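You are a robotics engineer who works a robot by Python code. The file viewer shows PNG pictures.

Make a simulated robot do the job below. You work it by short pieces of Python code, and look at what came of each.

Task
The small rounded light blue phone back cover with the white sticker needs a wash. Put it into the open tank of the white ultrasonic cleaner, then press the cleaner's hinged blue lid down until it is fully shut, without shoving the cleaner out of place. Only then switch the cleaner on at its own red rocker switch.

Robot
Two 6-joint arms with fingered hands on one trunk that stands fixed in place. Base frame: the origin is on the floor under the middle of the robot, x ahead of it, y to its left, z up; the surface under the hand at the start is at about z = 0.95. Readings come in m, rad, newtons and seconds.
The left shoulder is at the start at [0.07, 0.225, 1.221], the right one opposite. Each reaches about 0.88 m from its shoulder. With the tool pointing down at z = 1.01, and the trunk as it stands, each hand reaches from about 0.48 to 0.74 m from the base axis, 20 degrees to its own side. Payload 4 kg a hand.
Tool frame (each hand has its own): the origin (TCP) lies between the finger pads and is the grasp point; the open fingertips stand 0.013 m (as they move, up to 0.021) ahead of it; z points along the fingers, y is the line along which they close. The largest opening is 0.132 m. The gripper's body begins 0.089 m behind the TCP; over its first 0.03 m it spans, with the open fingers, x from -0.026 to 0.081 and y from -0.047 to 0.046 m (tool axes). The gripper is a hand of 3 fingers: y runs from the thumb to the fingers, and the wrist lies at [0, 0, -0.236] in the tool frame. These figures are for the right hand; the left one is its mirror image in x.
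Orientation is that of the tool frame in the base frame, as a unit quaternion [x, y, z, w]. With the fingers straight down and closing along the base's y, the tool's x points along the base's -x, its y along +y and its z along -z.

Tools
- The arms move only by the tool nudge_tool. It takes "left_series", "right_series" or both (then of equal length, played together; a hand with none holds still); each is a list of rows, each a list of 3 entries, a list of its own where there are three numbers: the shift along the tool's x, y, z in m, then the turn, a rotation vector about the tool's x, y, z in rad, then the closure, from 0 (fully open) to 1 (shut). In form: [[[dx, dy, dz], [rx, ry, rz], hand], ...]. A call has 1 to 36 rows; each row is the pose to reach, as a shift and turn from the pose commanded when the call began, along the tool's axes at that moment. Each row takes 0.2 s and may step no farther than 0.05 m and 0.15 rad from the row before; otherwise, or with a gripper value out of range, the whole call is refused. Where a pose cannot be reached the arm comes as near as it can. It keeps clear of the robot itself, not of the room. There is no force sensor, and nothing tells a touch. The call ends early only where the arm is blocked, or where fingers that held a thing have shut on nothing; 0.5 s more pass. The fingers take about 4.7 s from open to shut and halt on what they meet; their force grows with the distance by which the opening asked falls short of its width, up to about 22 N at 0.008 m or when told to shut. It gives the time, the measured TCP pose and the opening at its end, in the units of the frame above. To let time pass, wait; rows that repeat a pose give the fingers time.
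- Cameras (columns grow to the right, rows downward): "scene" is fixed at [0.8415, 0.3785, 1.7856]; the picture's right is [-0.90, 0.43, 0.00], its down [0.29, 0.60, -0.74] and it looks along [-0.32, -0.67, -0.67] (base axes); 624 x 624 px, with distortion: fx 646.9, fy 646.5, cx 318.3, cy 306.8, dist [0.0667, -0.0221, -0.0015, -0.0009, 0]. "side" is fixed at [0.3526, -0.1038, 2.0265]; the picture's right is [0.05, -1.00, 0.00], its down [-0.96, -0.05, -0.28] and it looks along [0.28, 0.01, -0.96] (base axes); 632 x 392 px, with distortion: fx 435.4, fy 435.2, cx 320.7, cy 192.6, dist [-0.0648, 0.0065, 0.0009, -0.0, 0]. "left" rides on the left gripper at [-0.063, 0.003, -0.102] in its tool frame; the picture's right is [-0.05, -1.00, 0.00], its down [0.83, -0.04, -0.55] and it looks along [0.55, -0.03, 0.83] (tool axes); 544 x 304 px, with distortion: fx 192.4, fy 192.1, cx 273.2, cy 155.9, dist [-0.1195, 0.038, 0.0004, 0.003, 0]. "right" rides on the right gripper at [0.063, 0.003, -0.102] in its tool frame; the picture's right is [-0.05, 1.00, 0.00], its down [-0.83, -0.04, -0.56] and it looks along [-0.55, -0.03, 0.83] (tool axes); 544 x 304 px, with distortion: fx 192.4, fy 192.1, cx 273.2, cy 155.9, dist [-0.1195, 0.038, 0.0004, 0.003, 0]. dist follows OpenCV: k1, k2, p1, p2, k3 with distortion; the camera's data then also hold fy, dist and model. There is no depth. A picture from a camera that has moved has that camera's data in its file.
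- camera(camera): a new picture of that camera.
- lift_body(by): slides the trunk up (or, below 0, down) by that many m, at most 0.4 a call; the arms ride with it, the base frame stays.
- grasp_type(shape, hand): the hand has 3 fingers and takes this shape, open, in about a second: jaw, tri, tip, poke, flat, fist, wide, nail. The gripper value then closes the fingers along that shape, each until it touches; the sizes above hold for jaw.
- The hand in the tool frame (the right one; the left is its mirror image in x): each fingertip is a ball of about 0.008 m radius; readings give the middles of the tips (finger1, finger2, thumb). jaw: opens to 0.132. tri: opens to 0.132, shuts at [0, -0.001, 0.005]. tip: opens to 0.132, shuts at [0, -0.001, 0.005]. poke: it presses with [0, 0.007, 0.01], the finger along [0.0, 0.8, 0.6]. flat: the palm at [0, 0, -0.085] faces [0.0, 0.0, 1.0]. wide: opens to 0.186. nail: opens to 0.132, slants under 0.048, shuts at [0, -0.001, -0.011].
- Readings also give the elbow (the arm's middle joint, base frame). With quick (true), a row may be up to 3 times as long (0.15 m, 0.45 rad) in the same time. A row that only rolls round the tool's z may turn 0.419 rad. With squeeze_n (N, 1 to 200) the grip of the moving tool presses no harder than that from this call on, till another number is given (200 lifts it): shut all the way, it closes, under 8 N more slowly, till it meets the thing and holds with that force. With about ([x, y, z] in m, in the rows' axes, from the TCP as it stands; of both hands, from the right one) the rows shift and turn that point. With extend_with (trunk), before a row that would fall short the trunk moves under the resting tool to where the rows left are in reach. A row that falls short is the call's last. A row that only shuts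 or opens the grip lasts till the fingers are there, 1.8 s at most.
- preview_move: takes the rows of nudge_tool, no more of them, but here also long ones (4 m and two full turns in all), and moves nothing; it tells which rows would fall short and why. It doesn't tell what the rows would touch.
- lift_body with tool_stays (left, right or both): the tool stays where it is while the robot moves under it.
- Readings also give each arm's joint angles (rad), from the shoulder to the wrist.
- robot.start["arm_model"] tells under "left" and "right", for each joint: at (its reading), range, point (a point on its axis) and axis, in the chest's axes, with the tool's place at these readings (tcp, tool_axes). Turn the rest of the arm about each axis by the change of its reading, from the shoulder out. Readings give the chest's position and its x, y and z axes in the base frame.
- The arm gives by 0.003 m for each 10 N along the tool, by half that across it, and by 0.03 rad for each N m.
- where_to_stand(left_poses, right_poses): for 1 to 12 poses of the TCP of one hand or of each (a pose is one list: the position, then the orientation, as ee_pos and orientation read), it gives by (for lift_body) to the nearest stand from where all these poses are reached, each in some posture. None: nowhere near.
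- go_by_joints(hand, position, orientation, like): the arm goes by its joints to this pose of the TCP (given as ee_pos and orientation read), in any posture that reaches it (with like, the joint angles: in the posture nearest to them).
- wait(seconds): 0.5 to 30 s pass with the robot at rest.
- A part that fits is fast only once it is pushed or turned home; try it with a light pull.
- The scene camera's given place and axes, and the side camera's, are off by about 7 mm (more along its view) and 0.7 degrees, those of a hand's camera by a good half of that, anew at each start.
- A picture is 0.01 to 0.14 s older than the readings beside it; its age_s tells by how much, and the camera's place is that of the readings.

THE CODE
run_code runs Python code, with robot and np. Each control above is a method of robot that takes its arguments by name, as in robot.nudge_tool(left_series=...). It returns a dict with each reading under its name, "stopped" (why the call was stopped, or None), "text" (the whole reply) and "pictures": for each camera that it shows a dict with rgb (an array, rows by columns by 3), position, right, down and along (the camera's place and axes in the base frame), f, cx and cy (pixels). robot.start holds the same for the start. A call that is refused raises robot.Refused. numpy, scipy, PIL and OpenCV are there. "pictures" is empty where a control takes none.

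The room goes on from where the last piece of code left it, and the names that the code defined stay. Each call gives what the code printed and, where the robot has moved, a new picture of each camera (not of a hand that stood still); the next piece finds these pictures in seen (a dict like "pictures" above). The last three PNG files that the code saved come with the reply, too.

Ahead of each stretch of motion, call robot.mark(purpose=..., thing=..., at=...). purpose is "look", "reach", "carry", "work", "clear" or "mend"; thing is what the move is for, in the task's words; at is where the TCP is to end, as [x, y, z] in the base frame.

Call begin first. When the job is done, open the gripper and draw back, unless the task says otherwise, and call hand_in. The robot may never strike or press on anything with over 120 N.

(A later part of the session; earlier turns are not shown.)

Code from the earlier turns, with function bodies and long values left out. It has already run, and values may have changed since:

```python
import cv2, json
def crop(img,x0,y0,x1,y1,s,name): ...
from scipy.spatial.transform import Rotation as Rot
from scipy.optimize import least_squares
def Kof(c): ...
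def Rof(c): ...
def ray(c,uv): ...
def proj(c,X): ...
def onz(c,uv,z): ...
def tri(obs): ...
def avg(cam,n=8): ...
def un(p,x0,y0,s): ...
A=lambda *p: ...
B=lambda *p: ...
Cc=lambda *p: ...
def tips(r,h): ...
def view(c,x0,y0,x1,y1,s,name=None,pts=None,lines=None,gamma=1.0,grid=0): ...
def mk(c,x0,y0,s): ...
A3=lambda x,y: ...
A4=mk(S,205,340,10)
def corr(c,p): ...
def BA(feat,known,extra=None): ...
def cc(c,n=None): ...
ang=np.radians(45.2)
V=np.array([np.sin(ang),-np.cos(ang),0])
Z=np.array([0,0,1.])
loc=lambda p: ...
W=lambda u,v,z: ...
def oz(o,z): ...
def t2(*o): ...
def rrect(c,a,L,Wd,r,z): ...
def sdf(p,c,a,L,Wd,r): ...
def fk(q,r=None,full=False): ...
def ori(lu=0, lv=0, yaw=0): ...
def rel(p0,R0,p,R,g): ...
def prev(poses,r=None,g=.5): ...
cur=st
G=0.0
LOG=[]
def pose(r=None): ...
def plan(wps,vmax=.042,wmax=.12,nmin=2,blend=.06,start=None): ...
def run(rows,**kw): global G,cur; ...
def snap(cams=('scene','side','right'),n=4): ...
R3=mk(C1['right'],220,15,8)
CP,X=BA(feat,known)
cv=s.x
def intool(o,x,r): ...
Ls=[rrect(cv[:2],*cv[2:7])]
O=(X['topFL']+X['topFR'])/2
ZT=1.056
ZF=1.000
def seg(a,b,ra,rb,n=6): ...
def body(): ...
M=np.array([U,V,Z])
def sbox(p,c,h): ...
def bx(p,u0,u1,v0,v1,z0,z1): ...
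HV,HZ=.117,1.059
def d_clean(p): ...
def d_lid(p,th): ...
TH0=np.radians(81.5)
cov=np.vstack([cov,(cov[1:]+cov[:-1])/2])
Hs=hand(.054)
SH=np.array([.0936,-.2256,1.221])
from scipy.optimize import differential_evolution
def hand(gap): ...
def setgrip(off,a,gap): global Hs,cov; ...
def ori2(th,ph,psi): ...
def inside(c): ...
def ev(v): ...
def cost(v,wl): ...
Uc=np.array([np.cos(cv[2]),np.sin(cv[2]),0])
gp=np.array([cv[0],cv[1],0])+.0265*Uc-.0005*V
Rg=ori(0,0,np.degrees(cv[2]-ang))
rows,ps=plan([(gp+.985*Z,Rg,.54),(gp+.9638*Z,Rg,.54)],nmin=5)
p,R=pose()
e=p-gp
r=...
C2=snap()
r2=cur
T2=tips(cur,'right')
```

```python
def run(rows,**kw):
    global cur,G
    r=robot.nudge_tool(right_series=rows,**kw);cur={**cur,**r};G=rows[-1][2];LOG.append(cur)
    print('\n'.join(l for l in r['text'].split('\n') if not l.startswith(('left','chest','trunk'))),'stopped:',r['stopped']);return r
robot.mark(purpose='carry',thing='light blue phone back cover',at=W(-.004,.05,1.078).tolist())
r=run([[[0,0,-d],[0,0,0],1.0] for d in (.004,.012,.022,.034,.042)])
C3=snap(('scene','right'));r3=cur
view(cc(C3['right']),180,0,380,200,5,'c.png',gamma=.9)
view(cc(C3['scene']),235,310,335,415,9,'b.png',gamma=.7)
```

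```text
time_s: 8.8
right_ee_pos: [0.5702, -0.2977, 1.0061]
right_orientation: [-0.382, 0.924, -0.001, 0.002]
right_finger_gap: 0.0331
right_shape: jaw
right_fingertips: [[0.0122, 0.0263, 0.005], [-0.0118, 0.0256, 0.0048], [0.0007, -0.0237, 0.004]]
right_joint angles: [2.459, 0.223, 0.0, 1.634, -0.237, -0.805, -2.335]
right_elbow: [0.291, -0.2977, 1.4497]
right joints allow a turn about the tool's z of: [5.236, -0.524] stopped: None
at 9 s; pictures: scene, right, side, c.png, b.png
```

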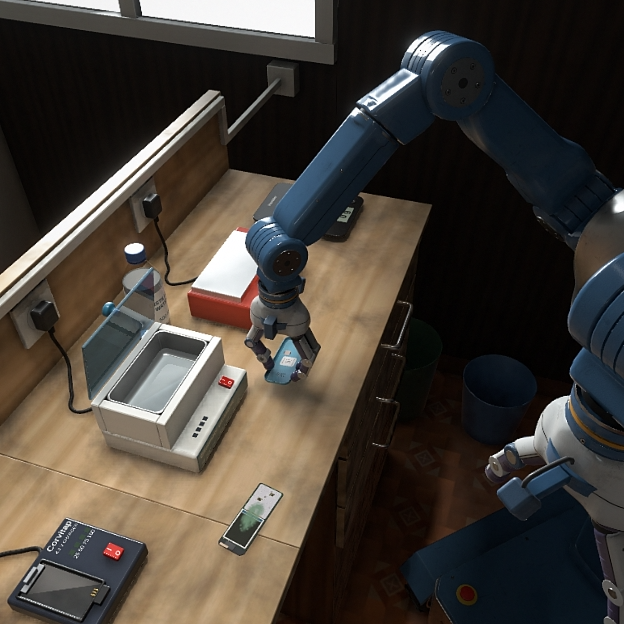

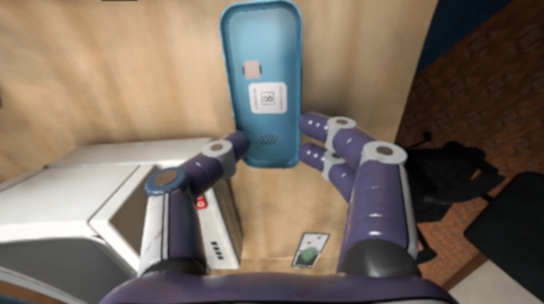

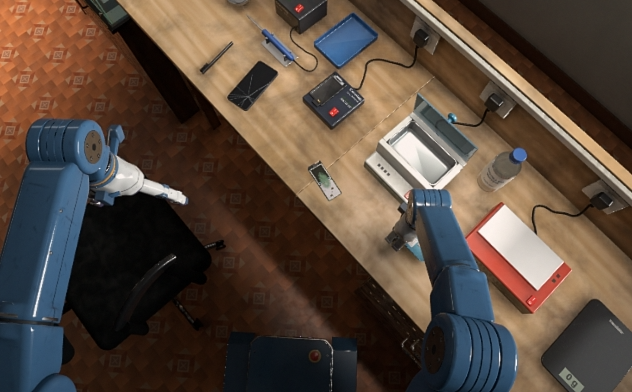

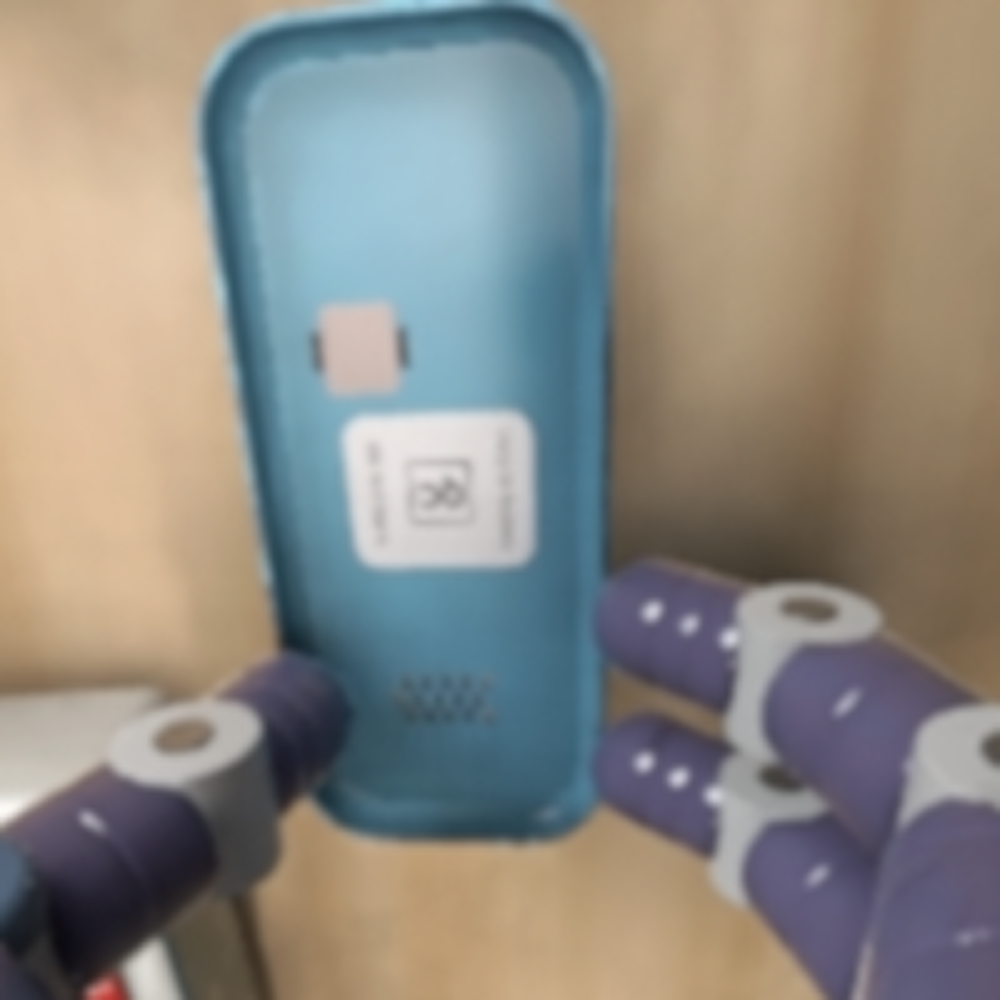

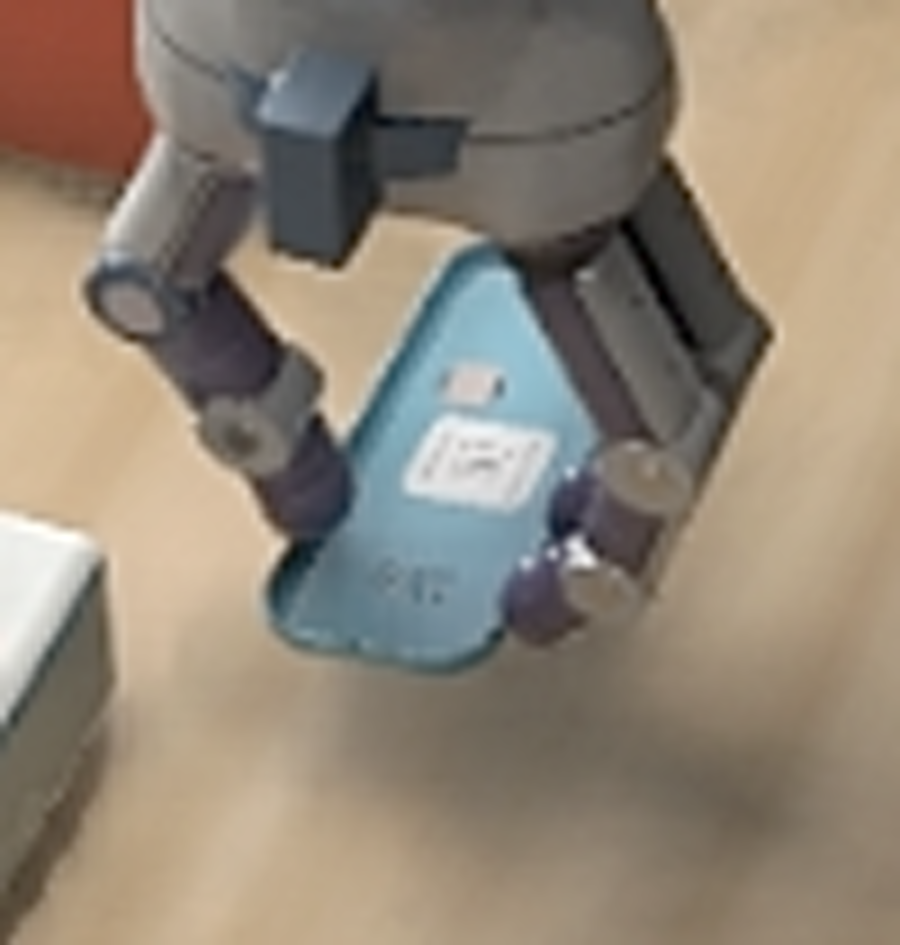

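```python
r=robot.camera(camera='right');print(r['text'])
c=r['pictures']['right'];c['name']='right'
view(cc(c),180,0,380,200,5,'c.png',gamma=.9)
```

```text
taken
at 9 s; pictures: c.png
```

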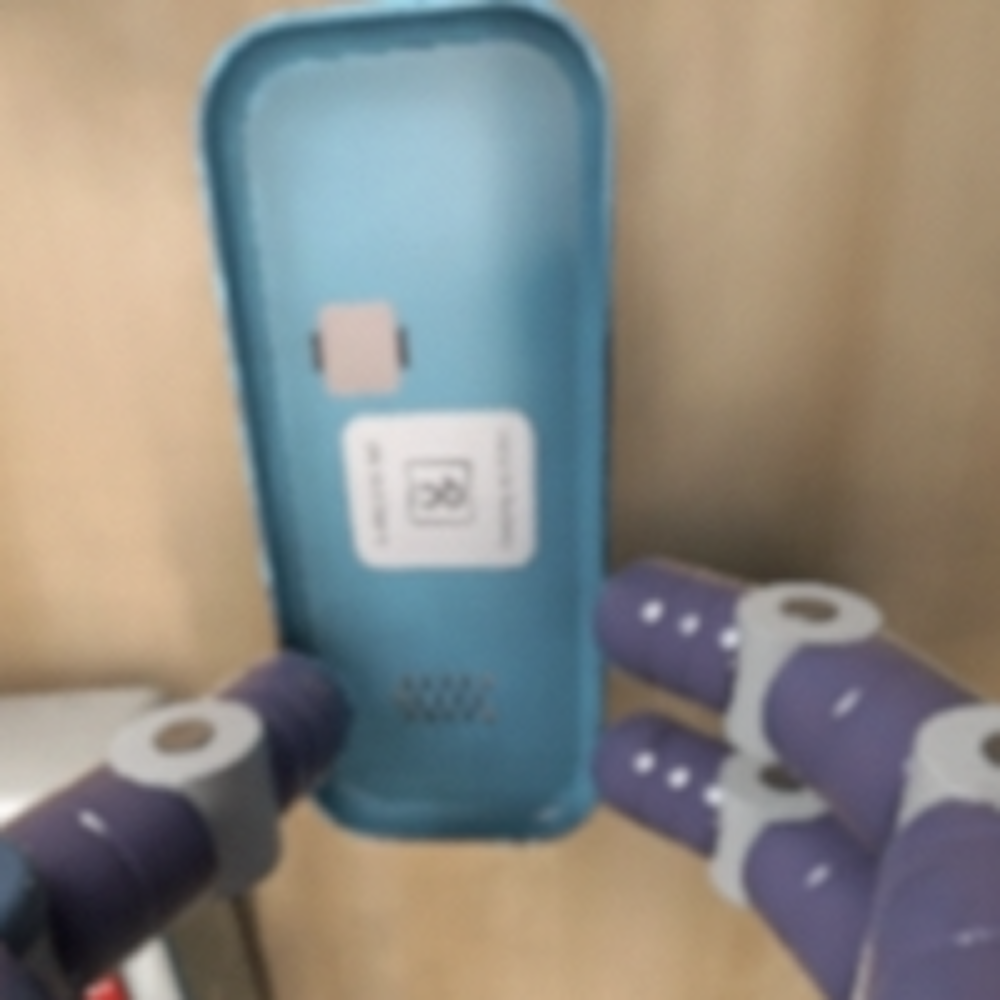

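```python
# cover frame: x along -Uc, y along -Vc, z down; origin at rim centre
Rc0=ori(0,0,np.degrees(cv[2]-ang));pc0=np.r_[cv[:2],cv[6]]
fs={k:Rc0.inv().apply(X[k]-pc0) for k in('sticker','pink')}
x,e=t2(R3(393,876),A4(776,500));fs['grill']=Rc0.inv().apply(x-pc0);print(fs,e)
def fitcov(r,rimo,fo):
    p,R=pose(r)
    def res(v):
        Rc=R*Rot.from_rotvec(v[3:]);pc=p+R.apply(v[:3]);out=[]
        for c,uv in rimo:
            o,d=ray(cc(c),uv);o=Rc.inv().apply(o-pc);d=Rc.inv().apply(d);q=o-d*o[2]/d[2]
            out.append(sdf(q,np.zeros(2),0,.1112,.0466,.0134)/(.0004 if c['name']=='right' else .0008))
        for k,(c,uv) in fo: out+=list((proj(cc(c),pc+Rc.apply(fs[k]))[0]-uv)/.4)
        return out
    s=least_squares(res,[.026,0,.006,0,0,0],x_scale=[.01]*3+[.1]*3);print(s.x[:3],np.degrees(s.x[3:]),np.round(s.fun,1));return s.x
H2=mk(C2['right'],180,0,5);H3=mk(C3['right'],180,0,5);S2=mk(C2['scene'],240,335,11);S3=mk(C3['scene'],235,310,9)
v2=fitcov(r2,[H2(*p) for p in[(217,130),(240,320),(275,520),(345,835),(420,858),(580,850),(645,520),(650,300),(653,100),(250,35),(620,25)]],[('sticker',H2(466,499)),('pink',H2(384,356)),('grill',H2(470,708)),('sticker',S2(560,465)),('pink',S2(549,365)),('grill',S2(478,612))])
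v3=fitcov(r3,[H3(*p) for p in[(198,130),(222,320),(262,550),(335,822),(420,843),(560,838),(606,520),(612,300),(612,110),(235,33),(580,28)]]+[S3(*p) for p in [(266,600),(290,648),(430,672),(390,360),(450,260)]],[('sticker',H3(440,490)),('pink',H3(360,348)),('grill',H3(445,698)),('sticker',S3(480,463)),('pink',S3(472,383)),('grill',S3(414,582))])
for v in(v2,v3):
    Rr=Rot.from_rotvec(v[3:]);print(Rr.apply([[-.026,-.0233,0],[-.026,.0233,0]])+v[:3])
```

```text
{'sticker': array([0.0004, 0.0005, 0.0061]), 'pink': array([ 0.0195, -0.0084,  0.0064]), 'grill': array([-0.0315, -0.0008,  0.005 ])} [array([ 0.1, -0. ]), array([-0., -0.])]
[ 0.026  -0.0006  0.0051] [-0.3422  0.82   -0.6213] [ 0.3  1.5  1.2  2.1 -0.6  1.2  0.3  0.   0.3  1.6  0.4 -0.4  0.4 -0.3 -0.8  0.4  1.4 -2.1 -1.5 -2.  -1.  -1.7 -2.4]
[ 0.0282 -0.0042  0.0107] [-4.474  0.271 -0.329] [ 0.7  1.6  1.6  1.4  0.9  2.  -1.   0.1  0.   2.7  1.5 -1.1  2.8  2.3 -1.8 -3.  -0.2  0.7  0.3  0.8  0.7 -0.1 -1.7 -0.6 -1.6  0.3 -2.4 -1.6]
[[-0.0003 -0.0236  0.0056]
 [ 0.0002  0.023   0.0053]]
[[ 0.0021 -0.0273  0.0127]
 [ 0.0024  0.0192  0.009 ]]
at 9 s; pictures: none, as the robot has not moved
```

```python
r=robot.wait(seconds=1.5);cur={**cur,**r};print(r['time_s'],r['right_finger_gap'],r['right_fingertips'])
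C3b=snap(('right',))
a=view(cc(C3b['right']),180,0,380,200,5,'c.png',gamma=.9)
g0=cv2.cvtColor(C3['right']['rgb'],cv2.COLOR_RGB2GRAY);g1=cv2.cvtColor(C3b['right']['rgb'],cv2.COLOR_RGB2GRAY)
fp=np.array([H3(440,490)[1],H3(360,348)[1],H3(445,698)[1]],np.float32)
print(cv2.calcOpticalFlowPyrLK(g0,g1,fp,None,winSize=(21,21))[0]-fp)
```

```text
10.3 0.0331 [[0.0122, 0.0263, 0.005], [-0.0118, 0.0256, 0.0048], [0.0007, -0.0237, 0.004]]
[[-0.0424 -0.0303]
 [-0.0173 -0.0141]
 [ 0.0818 -0.2767]]
at 10 s; pictures: scene, side, c.png
```

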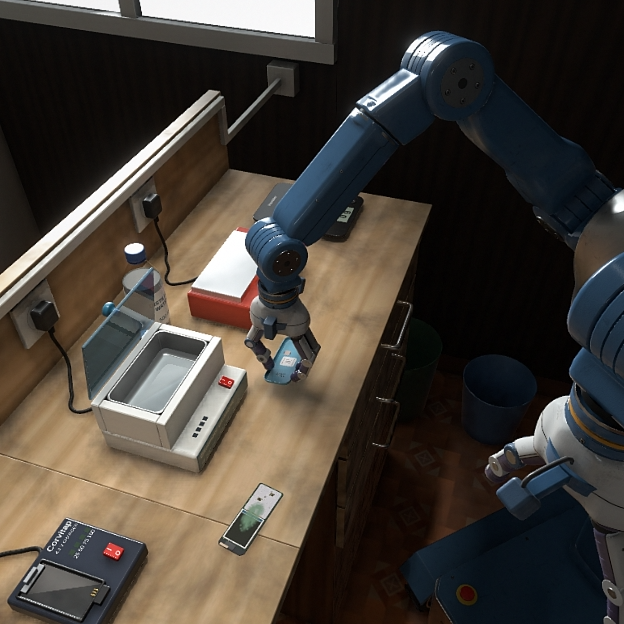

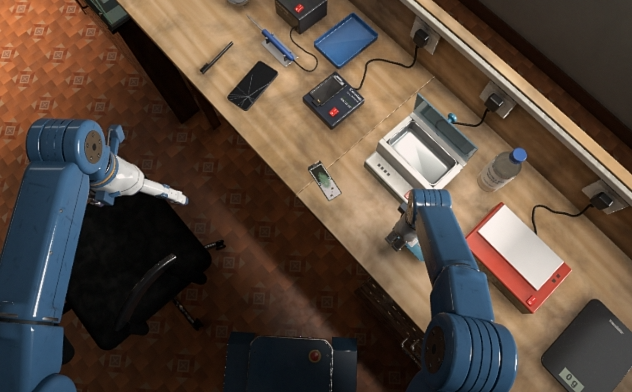

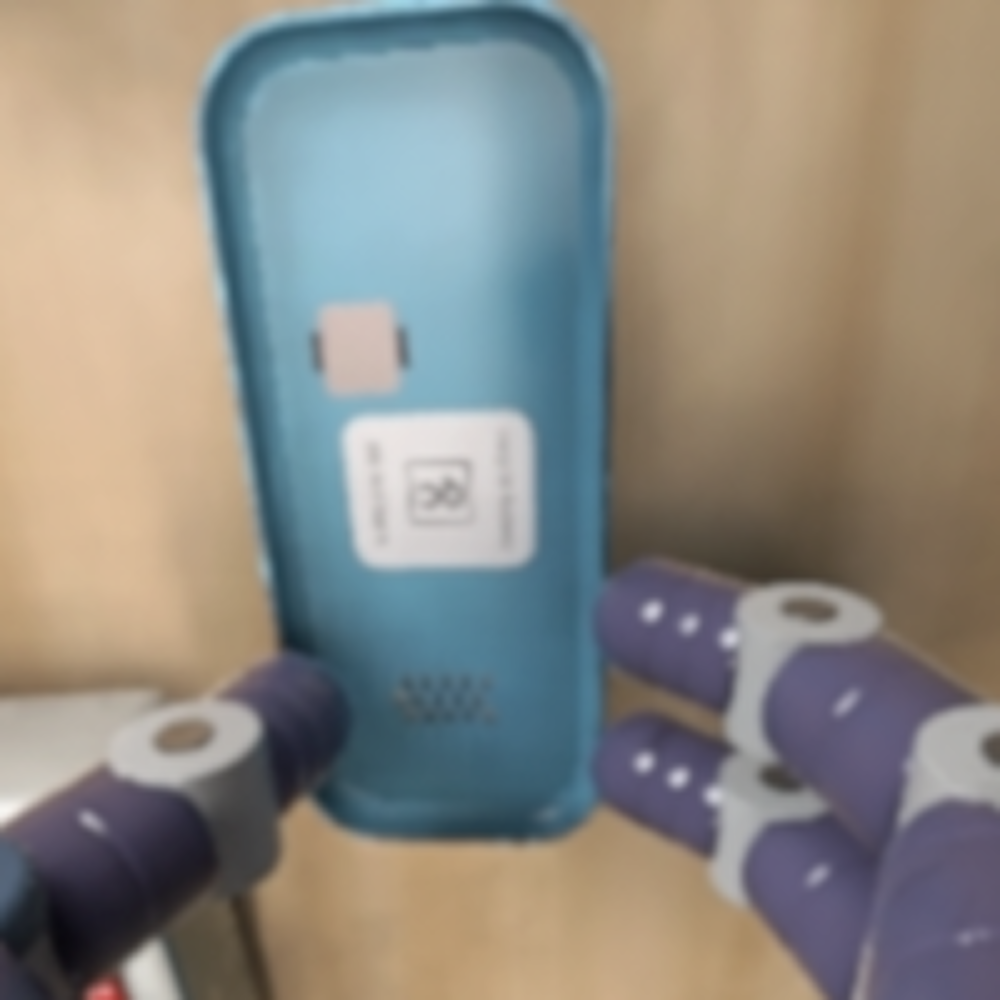

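```python
def setcov(v):
    global cov
    c=np.vstack([rrect(np.zeros(2),0,.112,.047,.0134,0),rrect(np.zeros(2),0,.110,.045,.0124,.007)]);c=np.vstack([c,(c[1:]+c[:-1])/2]);cov=Rot.from_rotvec(v[3:]).apply(c)+v[:3]
setcov(v3)
def hand(gap):
    d=(gap-.062)/2;s=body()
    for x in(.012,-.012):
        P_=[[x,.0395+d,.005],[x,.051+.8*d,-.016],[x,.055+.2*d,-.048],[x,.033,-.09]];r=[.008,.009,.010,.012]
        for i in range(3): s+=seg(P_[i],P_[i+1],r[i],r[i+1])
    P_=[[0,-.0395-d,.004],[0,-.0435-.75*d,-.019],[0,-.056-.2*d,-.05],[0,-.033,-.09]];r=[.009,.010,.011,.013]
    for i in range(3): s+=seg(P_[i],P_[i+1],r[i],r[i+1])
    return np.array(s)
Hf=mk(C3['right'],0,0,1)
print('fDIP',intool(H3(808,608),.0215,r3),intool(S3(597,590),-.0215,r3),'fPIP',intool(Hf(385,151),.0225,r3),intool(S3(643,483),-.0225,r3))
print('tDIP',intool(H3(183,735),.011,r3),intool(S3(240,437),-.011,r3),'tPIP',intool(Hf(164,177),.012,r3),intool(S3(133,303),-.012,r3))
Hs=hand(.042)
def cost(v,wl):
    e=ev(v);pen=max(0,.003-e['rim'])+max(0,.004-e['lid'])+max(0,.005-e['cw'])+max(0,.007-e['flat'])+max(0,.002-e['low'])+max(0,e['reach']-.60)
    return e['cz']+wl*e['low']+20*pen+.05*abs(e['ulow']+.06)
for tm in (30,35,40,45,50):
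    s=differential_evolution(cost,[(-.04,.05),(.035,.08),(1.0,1.1),(0,tm),(-15,15),(-30,10)],args=(1.,),seed=2,maxiter=200,popsize=12,tol=1e-4,polish=False)
    print(s.x,{k:round(float(x),4) for k,x in ev(s.x).items()})
```

```text
fDIP [ 0.0215  0.0399 -0.011 ] [-0.0215  0.0404 -0.0153] fPIP [ 0.0225  0.0491 -0.0452] [-0.0225  0.0498 -0.047 ]
tDIP [ 0.011  -0.0344 -0.0158] [-0.011  -0.0317 -0.0194] tPIP [ 0.012  -0.0538 -0.0443] [-0.012  -0.0499 -0.0485]
[ 0.008   0.0393  1.0794 29.9994  4.7551  0.5304] {'rim': 0.003, 'lid': 0.004, 'cw': 0.005, 'flat': 0.007, 'low': 0.023, 'cz': 0.0527, 'ulow': -0.06, 'reach': 0.5847}
[ 0.0033  0.0394  1.0799 34.999   4.5126  0.5674] {'rim': 0.003, 'lid': 0.004, 'cw': 0.005, 'flat': 0.007, 'low': 0.0181, 'cz': 0.0516, 'ulow': -0.06, 'reach': 0.5745}
[  0.0005   0.0511   1.0781  39.9995   4.2149 -15.4411] {'rim': 0.003, 'lid': 0.004, 'cw': 0.005, 'flat': 0.007, 'low': 0.0115, 'cz': 0.0485, 'ulow': -0.06, 'reach': 0.5445}
[ -0.0055   0.0507   1.078   44.9993   1.7972 -16.0259] {'rim': 0.003, 'lid': 0.004, 'cw': 0.005, 'flat': 0.007, 'low': 0.0066, 'cz': 0.0472, 'ulow': -0.06, 'reach': 0.5366}
[ -0.012    0.0505   1.0776  49.9975  -0.9388 -17.1677] {'rim': 0.003, 'lid': 0.004, 'cw': 0.005, 'flat': 0.007, 'low': 0.002, 'cz': 0.0458, 'ulow': -0.06, 'reach': 0.5302}
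at 10 s; pictures: none, as the robot has not moved
```

```python
def chk(ps,th=None,withcov=True):
    for p,R in ps:
        h=(R.apply(Hs[:,:3])+p-O)@M.T;c=(R.apply(cov)+p-O)@M.T
        bot=(np.linalg.norm(np.c_[np.maximum(np.linalg.norm(h[:,:2]-[-.161,.178],axis=1)-.033,0),np.maximum(h[:,2]-1.143,0)],axis=1)-Hs[:,3]).min()
        print(loc(p),'hand-body %.3f lid %.3f bottle %.3f red %.3f'%((d_clean(h)-Hs[:,3]).min(),(d_lid(h,TH0 if th is None else th)-Hs[:,3]).min(),bot,(bx(h,-.45,-.215,-.02,.135,.95,1.026)-Hs[:,3]).min()),'cover %.3f'%d_clean(c).min() if withcov else '')
Hs=hand(.033)
wp=[(W(-.095,-.09,1.105),ori2(14,1,-5),1),(W(-.035,-.015,1.15),ori2(33,3,-12),1),(W(.001,.046,1.135),ori2(39,4,-15),1),(W(0,.049,1.112),ori2(41,4,-15),1)]
rows,ps=plan(wp,vmax=.03,wmax=.09,blend=.04)
chk(ps);print(robot.preview_move(right_series=rows)['text'])
print(prev([(p,R) for p,R,g in wp]+[(W(-.004,.05,1.077),ori2(45,2,-15))],cur,1)['text'])
```

```text
[-0.1068 -0.0982  1.0094] hand-body 0.025 lid 0.148 bottle 0.185 red 0.102 cover 0.028
[-0.1054 -0.0973  1.0205] hand-body 0.028 lid 0.145 bottle 0.185 red 0.106 cover 0.028
[-0.1032 -0.0957  1.039 ] hand-body 0.039 lid 0.142 bottle 0.183 red 0.111 cover 0.035
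[-0.1    -0.0935  1.0647] hand-body 0.058 lid 0.136 bottle 0.181 red 0.120 cover 0.055
[-0.0962 -0.0905  1.0918] hand-body 0.064 lid 0.130 bottle 0.179 red 0.132 cover 0.066
[-0.087  -0.08    1.1104] hand-body 0.066 lid 0.118 bottle 0.172 red 0.145 cover 0.065
[-0.0732 -0.0628  1.1213] hand-body 0.064 lid 0.101 bottle 0.160 red 0.159 cover 0.054
[-0.0592 -0.0452  1.1319] hand-body 0.067 lid 0.084 bottle 0.151 red 0.167 cover 0.048
[-0.0451 -0.0276  1.1422] hand-body 0.075 lid 0.070 bottle 0.143 red 0.169 cover 0.038
[-0.0311 -0.0079  1.1472] hand-body 0.078 lid 0.053 bottle 0.134 red 0.169 cover 0.031
[-0.0171  0.0153  1.1425] hand-body 0.067 lid 0.030 bottle 0.122 red 0.165 cover 0.024
[-0.005   0.0361  1.136 ] hand-body 0.059 lid 0.010 bottle 0.112 red 0.161 cover 0.015
[-0.0004  0.0457  1.1253] hand-body 0.049 lid 0.003 bottle 0.106 red 0.152 cover 0.007
[0.     0.0483 1.1155] hand-body 0.039 lid 0.002 bottle 0.103 red 0.142 cover 0.004
[0.    0.049 1.112] hand-body 0.036 lid 0.002 bottle 0.102 red 0.138 cover 0.003
every row is in reach
right fingertips at the last pose, as now bent (base frame): [[0.734, -0.307, 1.098], [0.749, -0.298, 1.114], [0.764, -0.347, 1.109]]
every row is in reach
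right fingertips at the last pose, as now bent (base frame): [[0.731, -0.31, 1.064], [0.746, -0.302, 1.081], [0.762, -0.35, 1.074]]
at 10 s; pictures: scene, side
```

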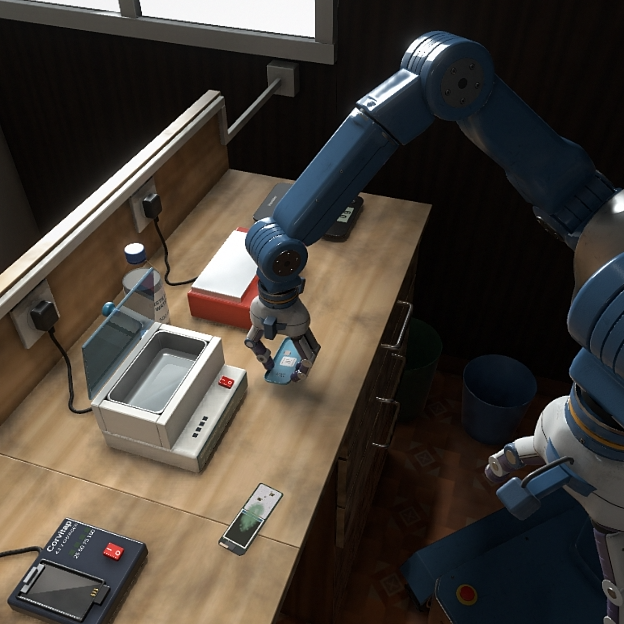

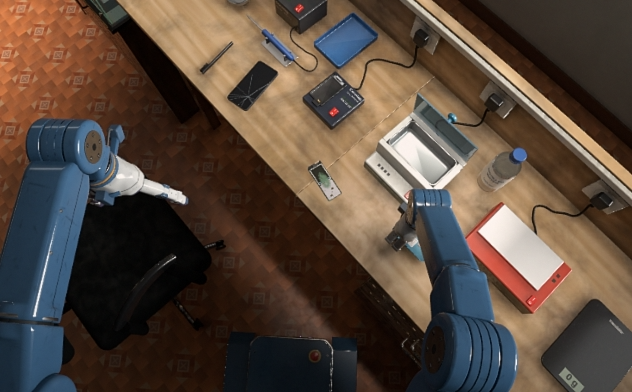

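```python
wp=[(W(-.095,-.09,1.10),ori2(14,5,-2),1),(W(-.035,-.015,1.14),ori2(31,11,-5),1),(W(.001,.046,1.135),ori2(38,13,-6),1),(W(0,.049,1.115),ori2(40,12,-7),1)]
rows,ps=plan(wp,vmax=.028,wmax=.085,blend=.04)
chk(ps);t=robot.preview_move(right_series=rows)['text'];print(t)
def minc(ps):
    o=[]
    for p,R in ps:
        h=(R.apply(Hs[:,:3])+p-O)@M.T;c=(R.apply(cov)+p-O)@M.T
        o.append(min((d_clean(h)-Hs[:,3]).min(),(d_lid(h,TH0)-Hs[:,3]).min(),d_clean(c).min()))
    return min(o)
if minc(ps)>.007 and t.startswith('every'):
    robot.mark(purpose='carry',thing='light blue phone back cover',at=W(-.004,.05,1.078).tolist())
    r=run(rows);r4=cur;C4=snap()
    p,R=pose();print(loc(p),np.degrees((R*wp[-1][1].inv()).as_rotvec()))
    tc=W(0,.058,0);Lt=[rrect(tc,ang,.150,.085,.014,z) for z in (ZT,ZF)]+[R.apply(cov[:33])+p]
    view(cc(C4['right']),100,0,440,260,3,'a.png',lines=Lt,gamma=.9)
    view(cc(C4['scene']),70,260,250,440,6,'b.png',lines=Lt,gamma=.7)
```

```text
[-0.1068 -0.0982  1.0096] hand-body 0.025 lid 0.148 bottle 0.186 red 0.102 cover 0.028
[-0.1052 -0.0971  1.0215] hand-body 0.029 lid 0.146 bottle 0.185 red 0.107 cover 0.028
[-0.1026 -0.0953  1.0412] hand-body 0.041 lid 0.142 bottle 0.184 red 0.113 cover 0.036
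[-0.0992 -0.0929  1.0679] hand-body 0.059 lid 0.137 bottle 0.183 red 0.122 cover 0.059
[-0.0944 -0.0887  1.0938] hand-body 0.064 lid 0.130 bottle 0.181 red 0.135 cover 0.065
[-0.0818 -0.0735  1.1087] hand-body 0.062 lid 0.114 bottle 0.171 red 0.149 cover 0.056
[-0.0662 -0.054   1.1192] hand-body 0.060 lid 0.096 bottle 0.159 red 0.161 cover 0.047
[-0.0505 -0.0344  1.1296] hand-body 0.065 lid 0.078 bottle 0.149 red 0.163 cover 0.035
[-0.0351 -0.014   1.138 ] hand-body 0.070 lid 0.061 bottle 0.141 red 0.165 cover 0.028
[-0.0207  0.0093  1.138 ] hand-body 0.061 lid 0.040 bottle 0.130 red 0.163 cover 0.021
[-0.0073  0.0321  1.1357] hand-body 0.056 lid 0.018 bottle 0.120 red 0.162 cover 0.016
[-0.0008  0.0446  1.1282] hand-body 0.049 lid 0.005 bottle 0.113 red 0.155 cover 0.014
[-0.      0.0481  1.1186] hand-body 0.040 lid 0.003 bottle 0.109 red 0.146 cover 0.012
[0.    0.049 1.115] hand-body 0.037 lid 0.003 bottle 0.107 red 0.142 cover 0.011
every row is in reach
right fingertips at the last pose, as now bent (base frame): [[0.733, -0.309, 1.099], [0.748, -0.298, 1.114], [0.765, -0.346, 1.115]]
at 10 s; pictures: scene, side
```

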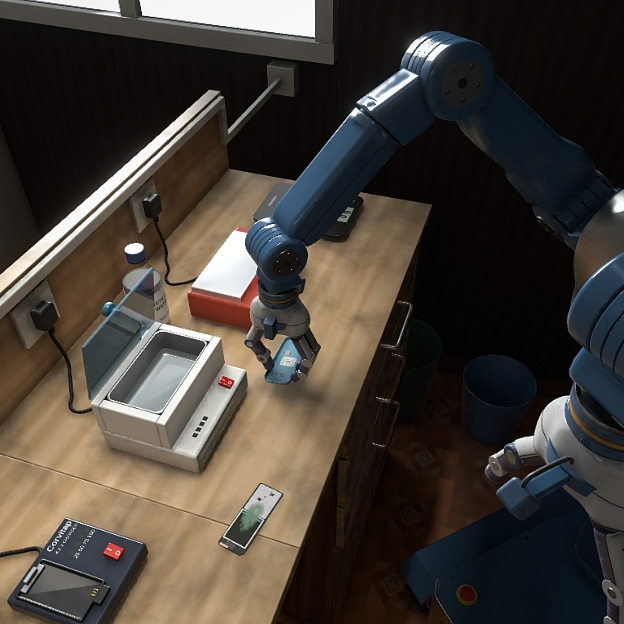

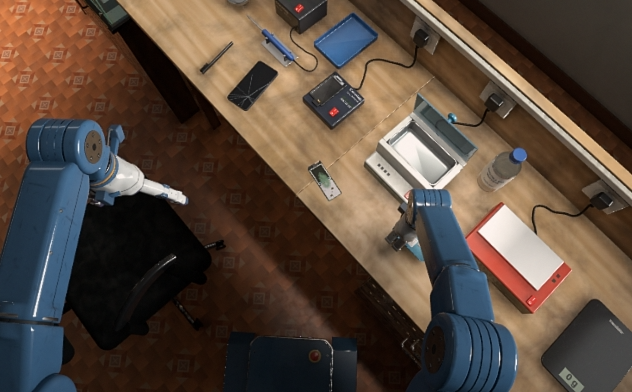

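```python
wp=[(W(-.095,-.09,1.10),ori2(14,5,-2),1),(W(-.035,-.015,1.14),ori2(31,11,-4),1),(W(-.002,.038,1.135),ori2(38,14,-5),1),(W(0,.042,1.122),ori2(40,14,-5),1)]
rows,ps=plan(wp,vmax=.028,wmax=.085,blend=.04)
t=robot.preview_move(right_series=rows)['text'];print(t,minc(ps))
def show_tank(Cn):
    p,R=pose()
    tc=W(0,.058,0);Lt=[rrect(tc,ang,.150,.085,.014,z) for z in (ZT,ZF)]+[R.apply(cov[:33])+p]
    e=-V*np.cos(TH0)+Z*np.sin(TH0);Lt.append(np.array([W(-.09,HV,HZ),W(-.09,HV,HZ)+.119*e,W(.09,HV,HZ)+.119*e,W(.09,HV,HZ)]))
    view(cc(Cn['right']),80,0,440,290,3,'a.png',lines=Lt,gamma=.9)
    view(cc(Cn['scene']),70,260,250,440,6,'b.png',tips(cur,'right'),lines=Lt,gamma=.7)
if minc(ps)>.006 and t.startswith('every'):
    robot.mark(purpose='carry',thing='light blue phone back cover',at=W(-.004,.05,1.078).tolist())
    r=run(rows);r4=cur;C4=snap()
    p,R=pose();print(loc(p),np.degrees((R*wp[-1][1].inv()).as_rotvec()));show_tank(C4)
```

```text
every row is in reach
right fingertips at the last pose, as now bent (base frame): [[0.728, -0.305, 1.105], [0.743, -0.293, 1.12], [0.76, -0.341, 1.123]] 0.008971074123387844
time_s: 13.5
right_ee_pos: [0.7449, -0.3215, 1.1202]
right_orientation: [-0.28, 0.892, 0.01, 0.354]
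right_finger_gap: 0.0332
right_shape: jaw
right_fingertips: [[0.0122, 0.0263, 0.005], [-0.0118, 0.0256, 0.0048], [0.0007, -0.0237, 0.004]]
right_joint angles: [2.468, 0.37, 0.0, 1.391, 0.323, -0.449, -2.759]
right_elbow: [0.2806, -0.3423, 1.4374]
right joints allow a turn about the tool's z of: [5.76, -0.175] stopped: None
[-0.0008  0.0421  1.1202] [ 0.0111  0.5271 -0.1585]
at 13 s; pictures: scene, right, side, a.png, b.png
```

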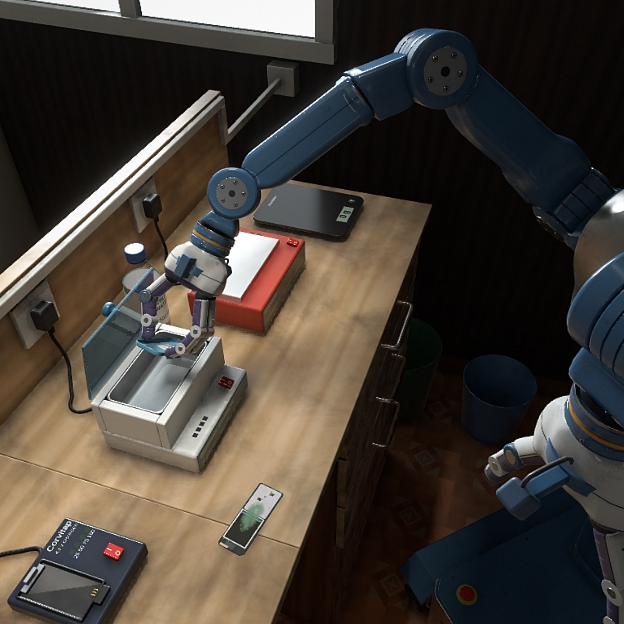

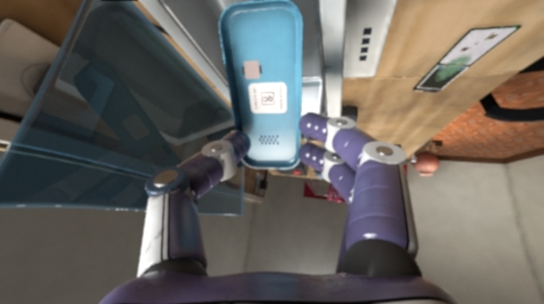

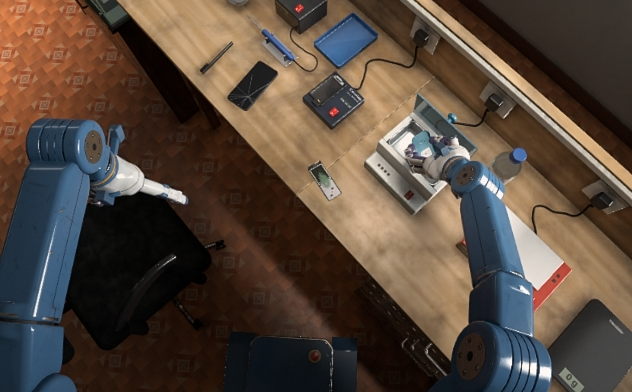

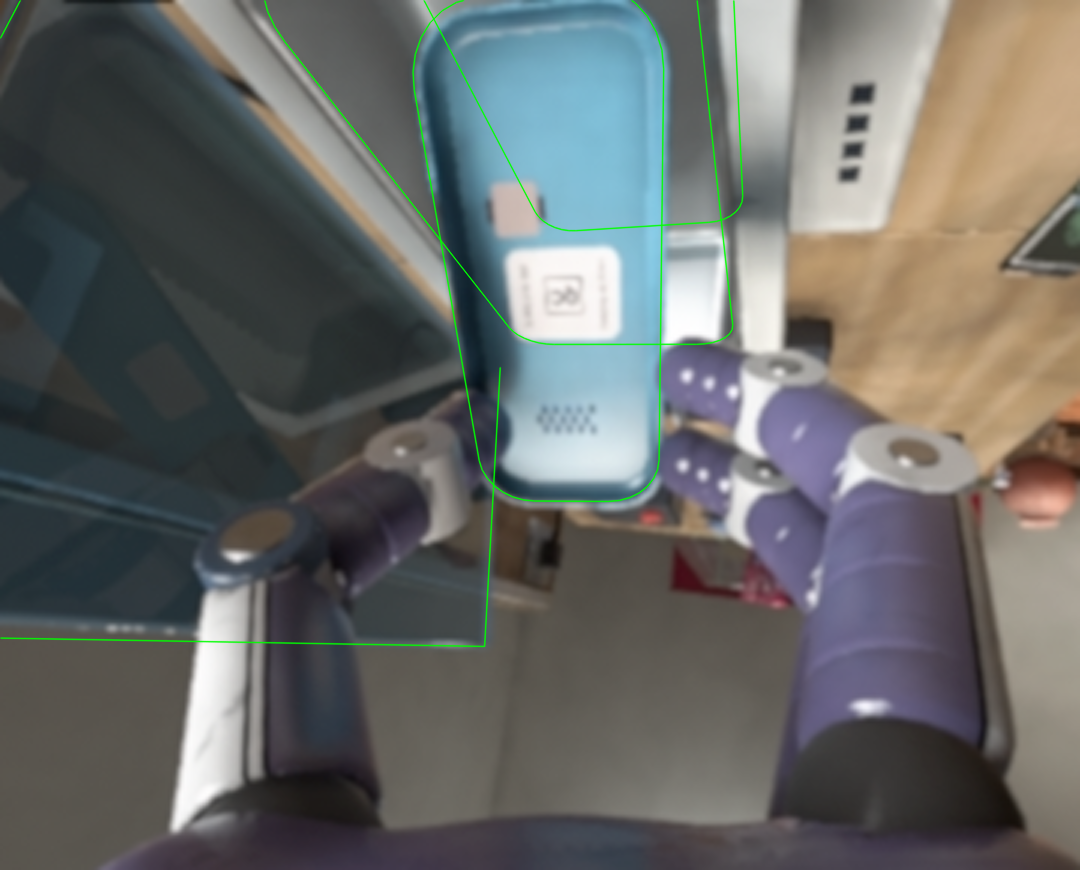

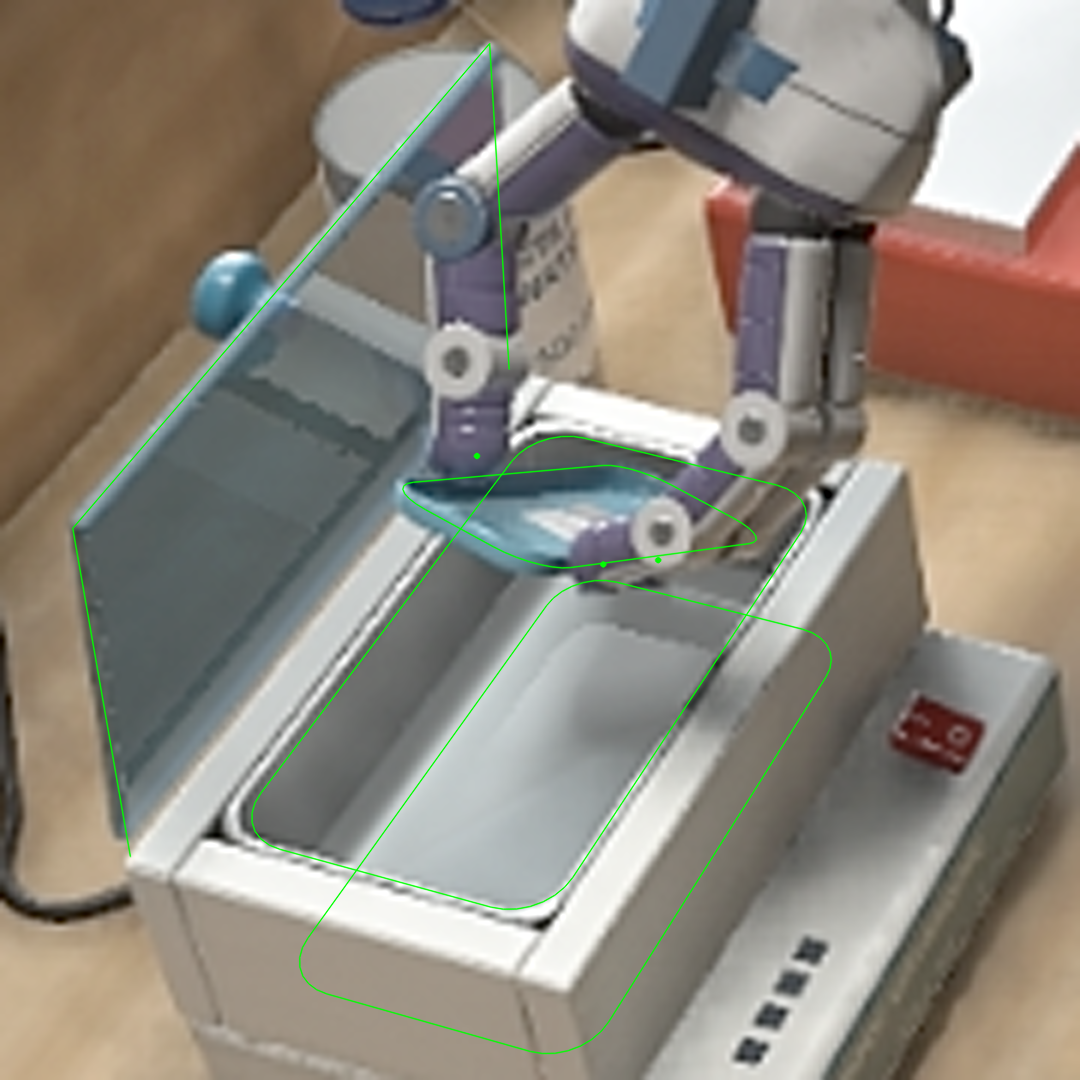

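```python
vf=[-.003,.0495,1.078,46,2.5,-14]
Hs=hand(.042);print(ev(vf));Hs=hand(.033)
wp=[(W(-.001,.0455,1.098),ori2(43,9,-9),1),(W(*vf[:3]),ori2(*vf[3:]),1)]
rows,ps=plan(wp,vmax=.012,wmax=.06,blend=.04);chk(ps)
t=robot.preview_move(right_series=rows)['text'];print(t)
if minc(ps)>.003 and t.startswith('every'):
    r=run(rows);r5=cur;C5=snap()
    p,R=pose();print(loc(p),np.degrees((R*wp[-1][1].inv()).as_rotvec()));chk([(p,R)]);show_tank(C5)
```

```text
{'rim': np.float64(0.0021531043150854745), 'lid': np.float64(0.0044040318486594215), 'cw': np.float64(0.005569391188020842), 'flat': np.float64(0.008354367205826), 'low': np.float64(0.005913636097228503), 'cz': np.float64(0.047032822076680914), 'ulow': np.float64(-0.0563798354569495), 'reach': np.float64(0.5367506013256095)}
[-0.0009  0.0428  1.1157] hand-body 0.036 lid 0.009 bottle 0.110 red 0.141 cover 0.006
[-0.001   0.0445  1.1046] hand-body 0.026 lid 0.008 bottle 0.106 red 0.129 cover 0.006
[-0.0015  0.0464  1.0934] hand-body 0.016 lid 0.007 bottle 0.102 red 0.117 cover 0.006
[-0.0026  0.0486  1.0825] hand-body 0.008 lid 0.006 bottle 0.097 red 0.106 cover 0.006
[-0.003   0.0495  1.078 ] hand-body 0.005 lid 0.005 bottle 0.094 red 0.101 cover 0.006
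every row is in reach
right fingertips at the last pose, as now bent (base frame): [[0.733, -0.309, 1.066], [0.747, -0.3, 1.083], [0.764, -0.348, 1.077]]
time_s: 14.9
right_ee_pos: [0.7492, -0.3292, 1.0791]
right_orientation: [-0.24, 0.889, 0.084, 0.382]
right_finger_gap: 0.0332
right_shape: jaw
right_fingertips: [[0.0122, 0.0263, 0.005], [-0.0118, 0.0256, 0.0048], [0.0007, -0.0237, 0.004]]
right_joint angles: [2.354, 0.447, 0.0, 1.347, 0.672, -0.487, -3.046]
right_elbow: [0.2964, -0.3652, 1.4047]
right joints allow a turn about the tool's z of: [5.934, 0.0] stopped: None
[-0.0033  0.0506  1.0791] [-0.1993 -0.0757 -0.0131]
[-0.0033  0.0506  1.0791] hand-body 0.006 lid 0.004 bottle 0.093 red 0.102 cover 0.007
at 15 s; pictures: scene, right, side, a.png, b.png
```

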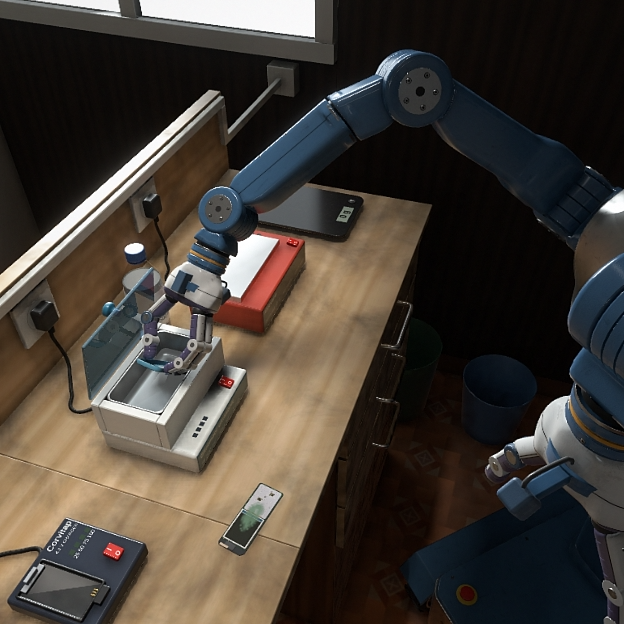

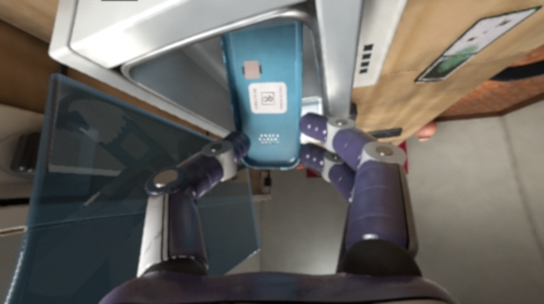

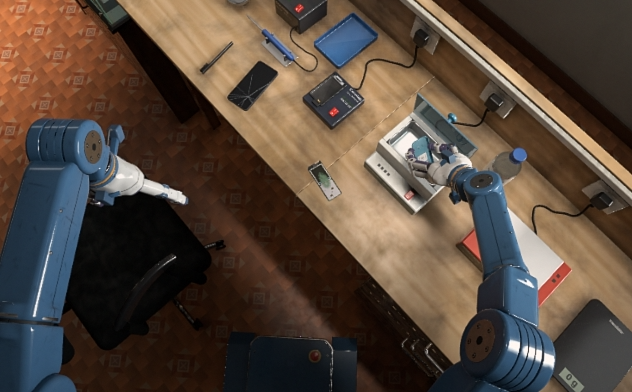

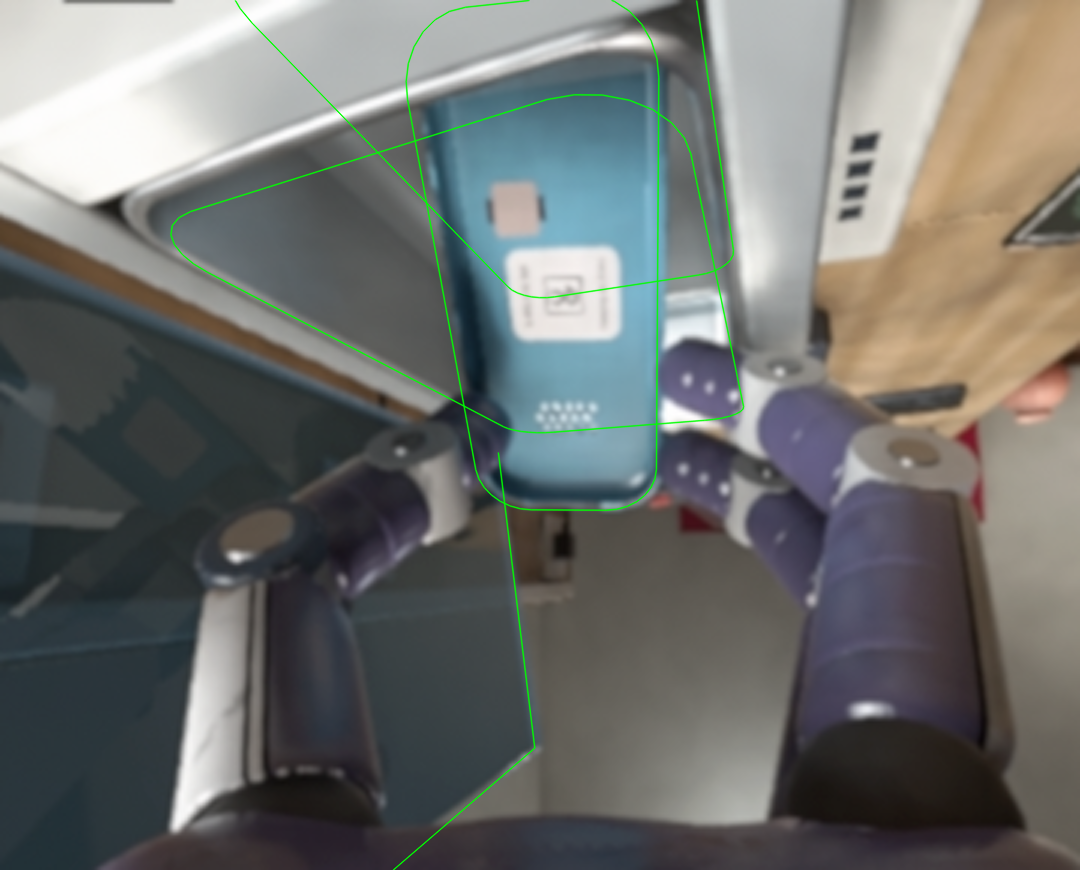

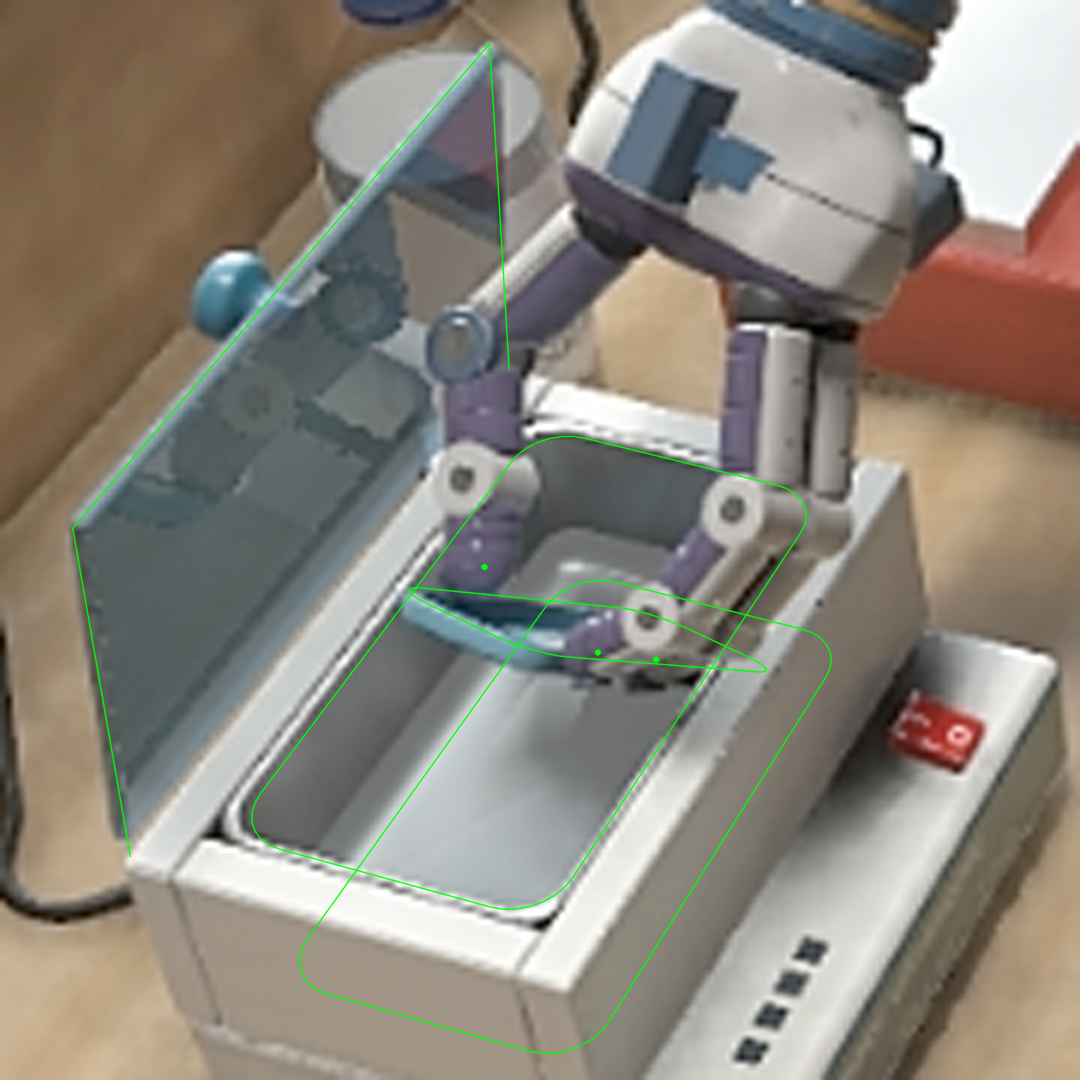

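```python
robot.mark(purpose='clear',thing='light blue phone back cover',at=pose()[0].tolist())
r=run([[[0,0,0],[0,0,0],.665]]);r6=cur;C6=snap()
view(cc(C6['scene']),70,260,250,440,6,'b.png',gamma=.7)
view(cc(C6['side']),360,85,500,220,7,'a.png',gamma=.9)
```

```text
time_s: 15.8
right_ee_pos: [0.7493, -0.3294, 1.0792]
right_orientation: [-0.239, 0.889, 0.084, 0.382]
right_finger_gap: 0.0429
right_shape: jaw
right_fingertips: [[0.012, 0.0299, 0.0048], [-0.0126, 0.0296, 0.0054], [-0.0001, -0.0309, 0.004]]
right_joint angles: [2.354, 0.447, 0.0, 1.347, 0.672, -0.485, -3.046]
right_elbow: [0.2957, -0.3642, 1.4069]
right joints allow a turn about the tool's z of: [5.934, 0.0] stopped: None
at 16 s; pictures: scene, right, side, b.png, a.png
```

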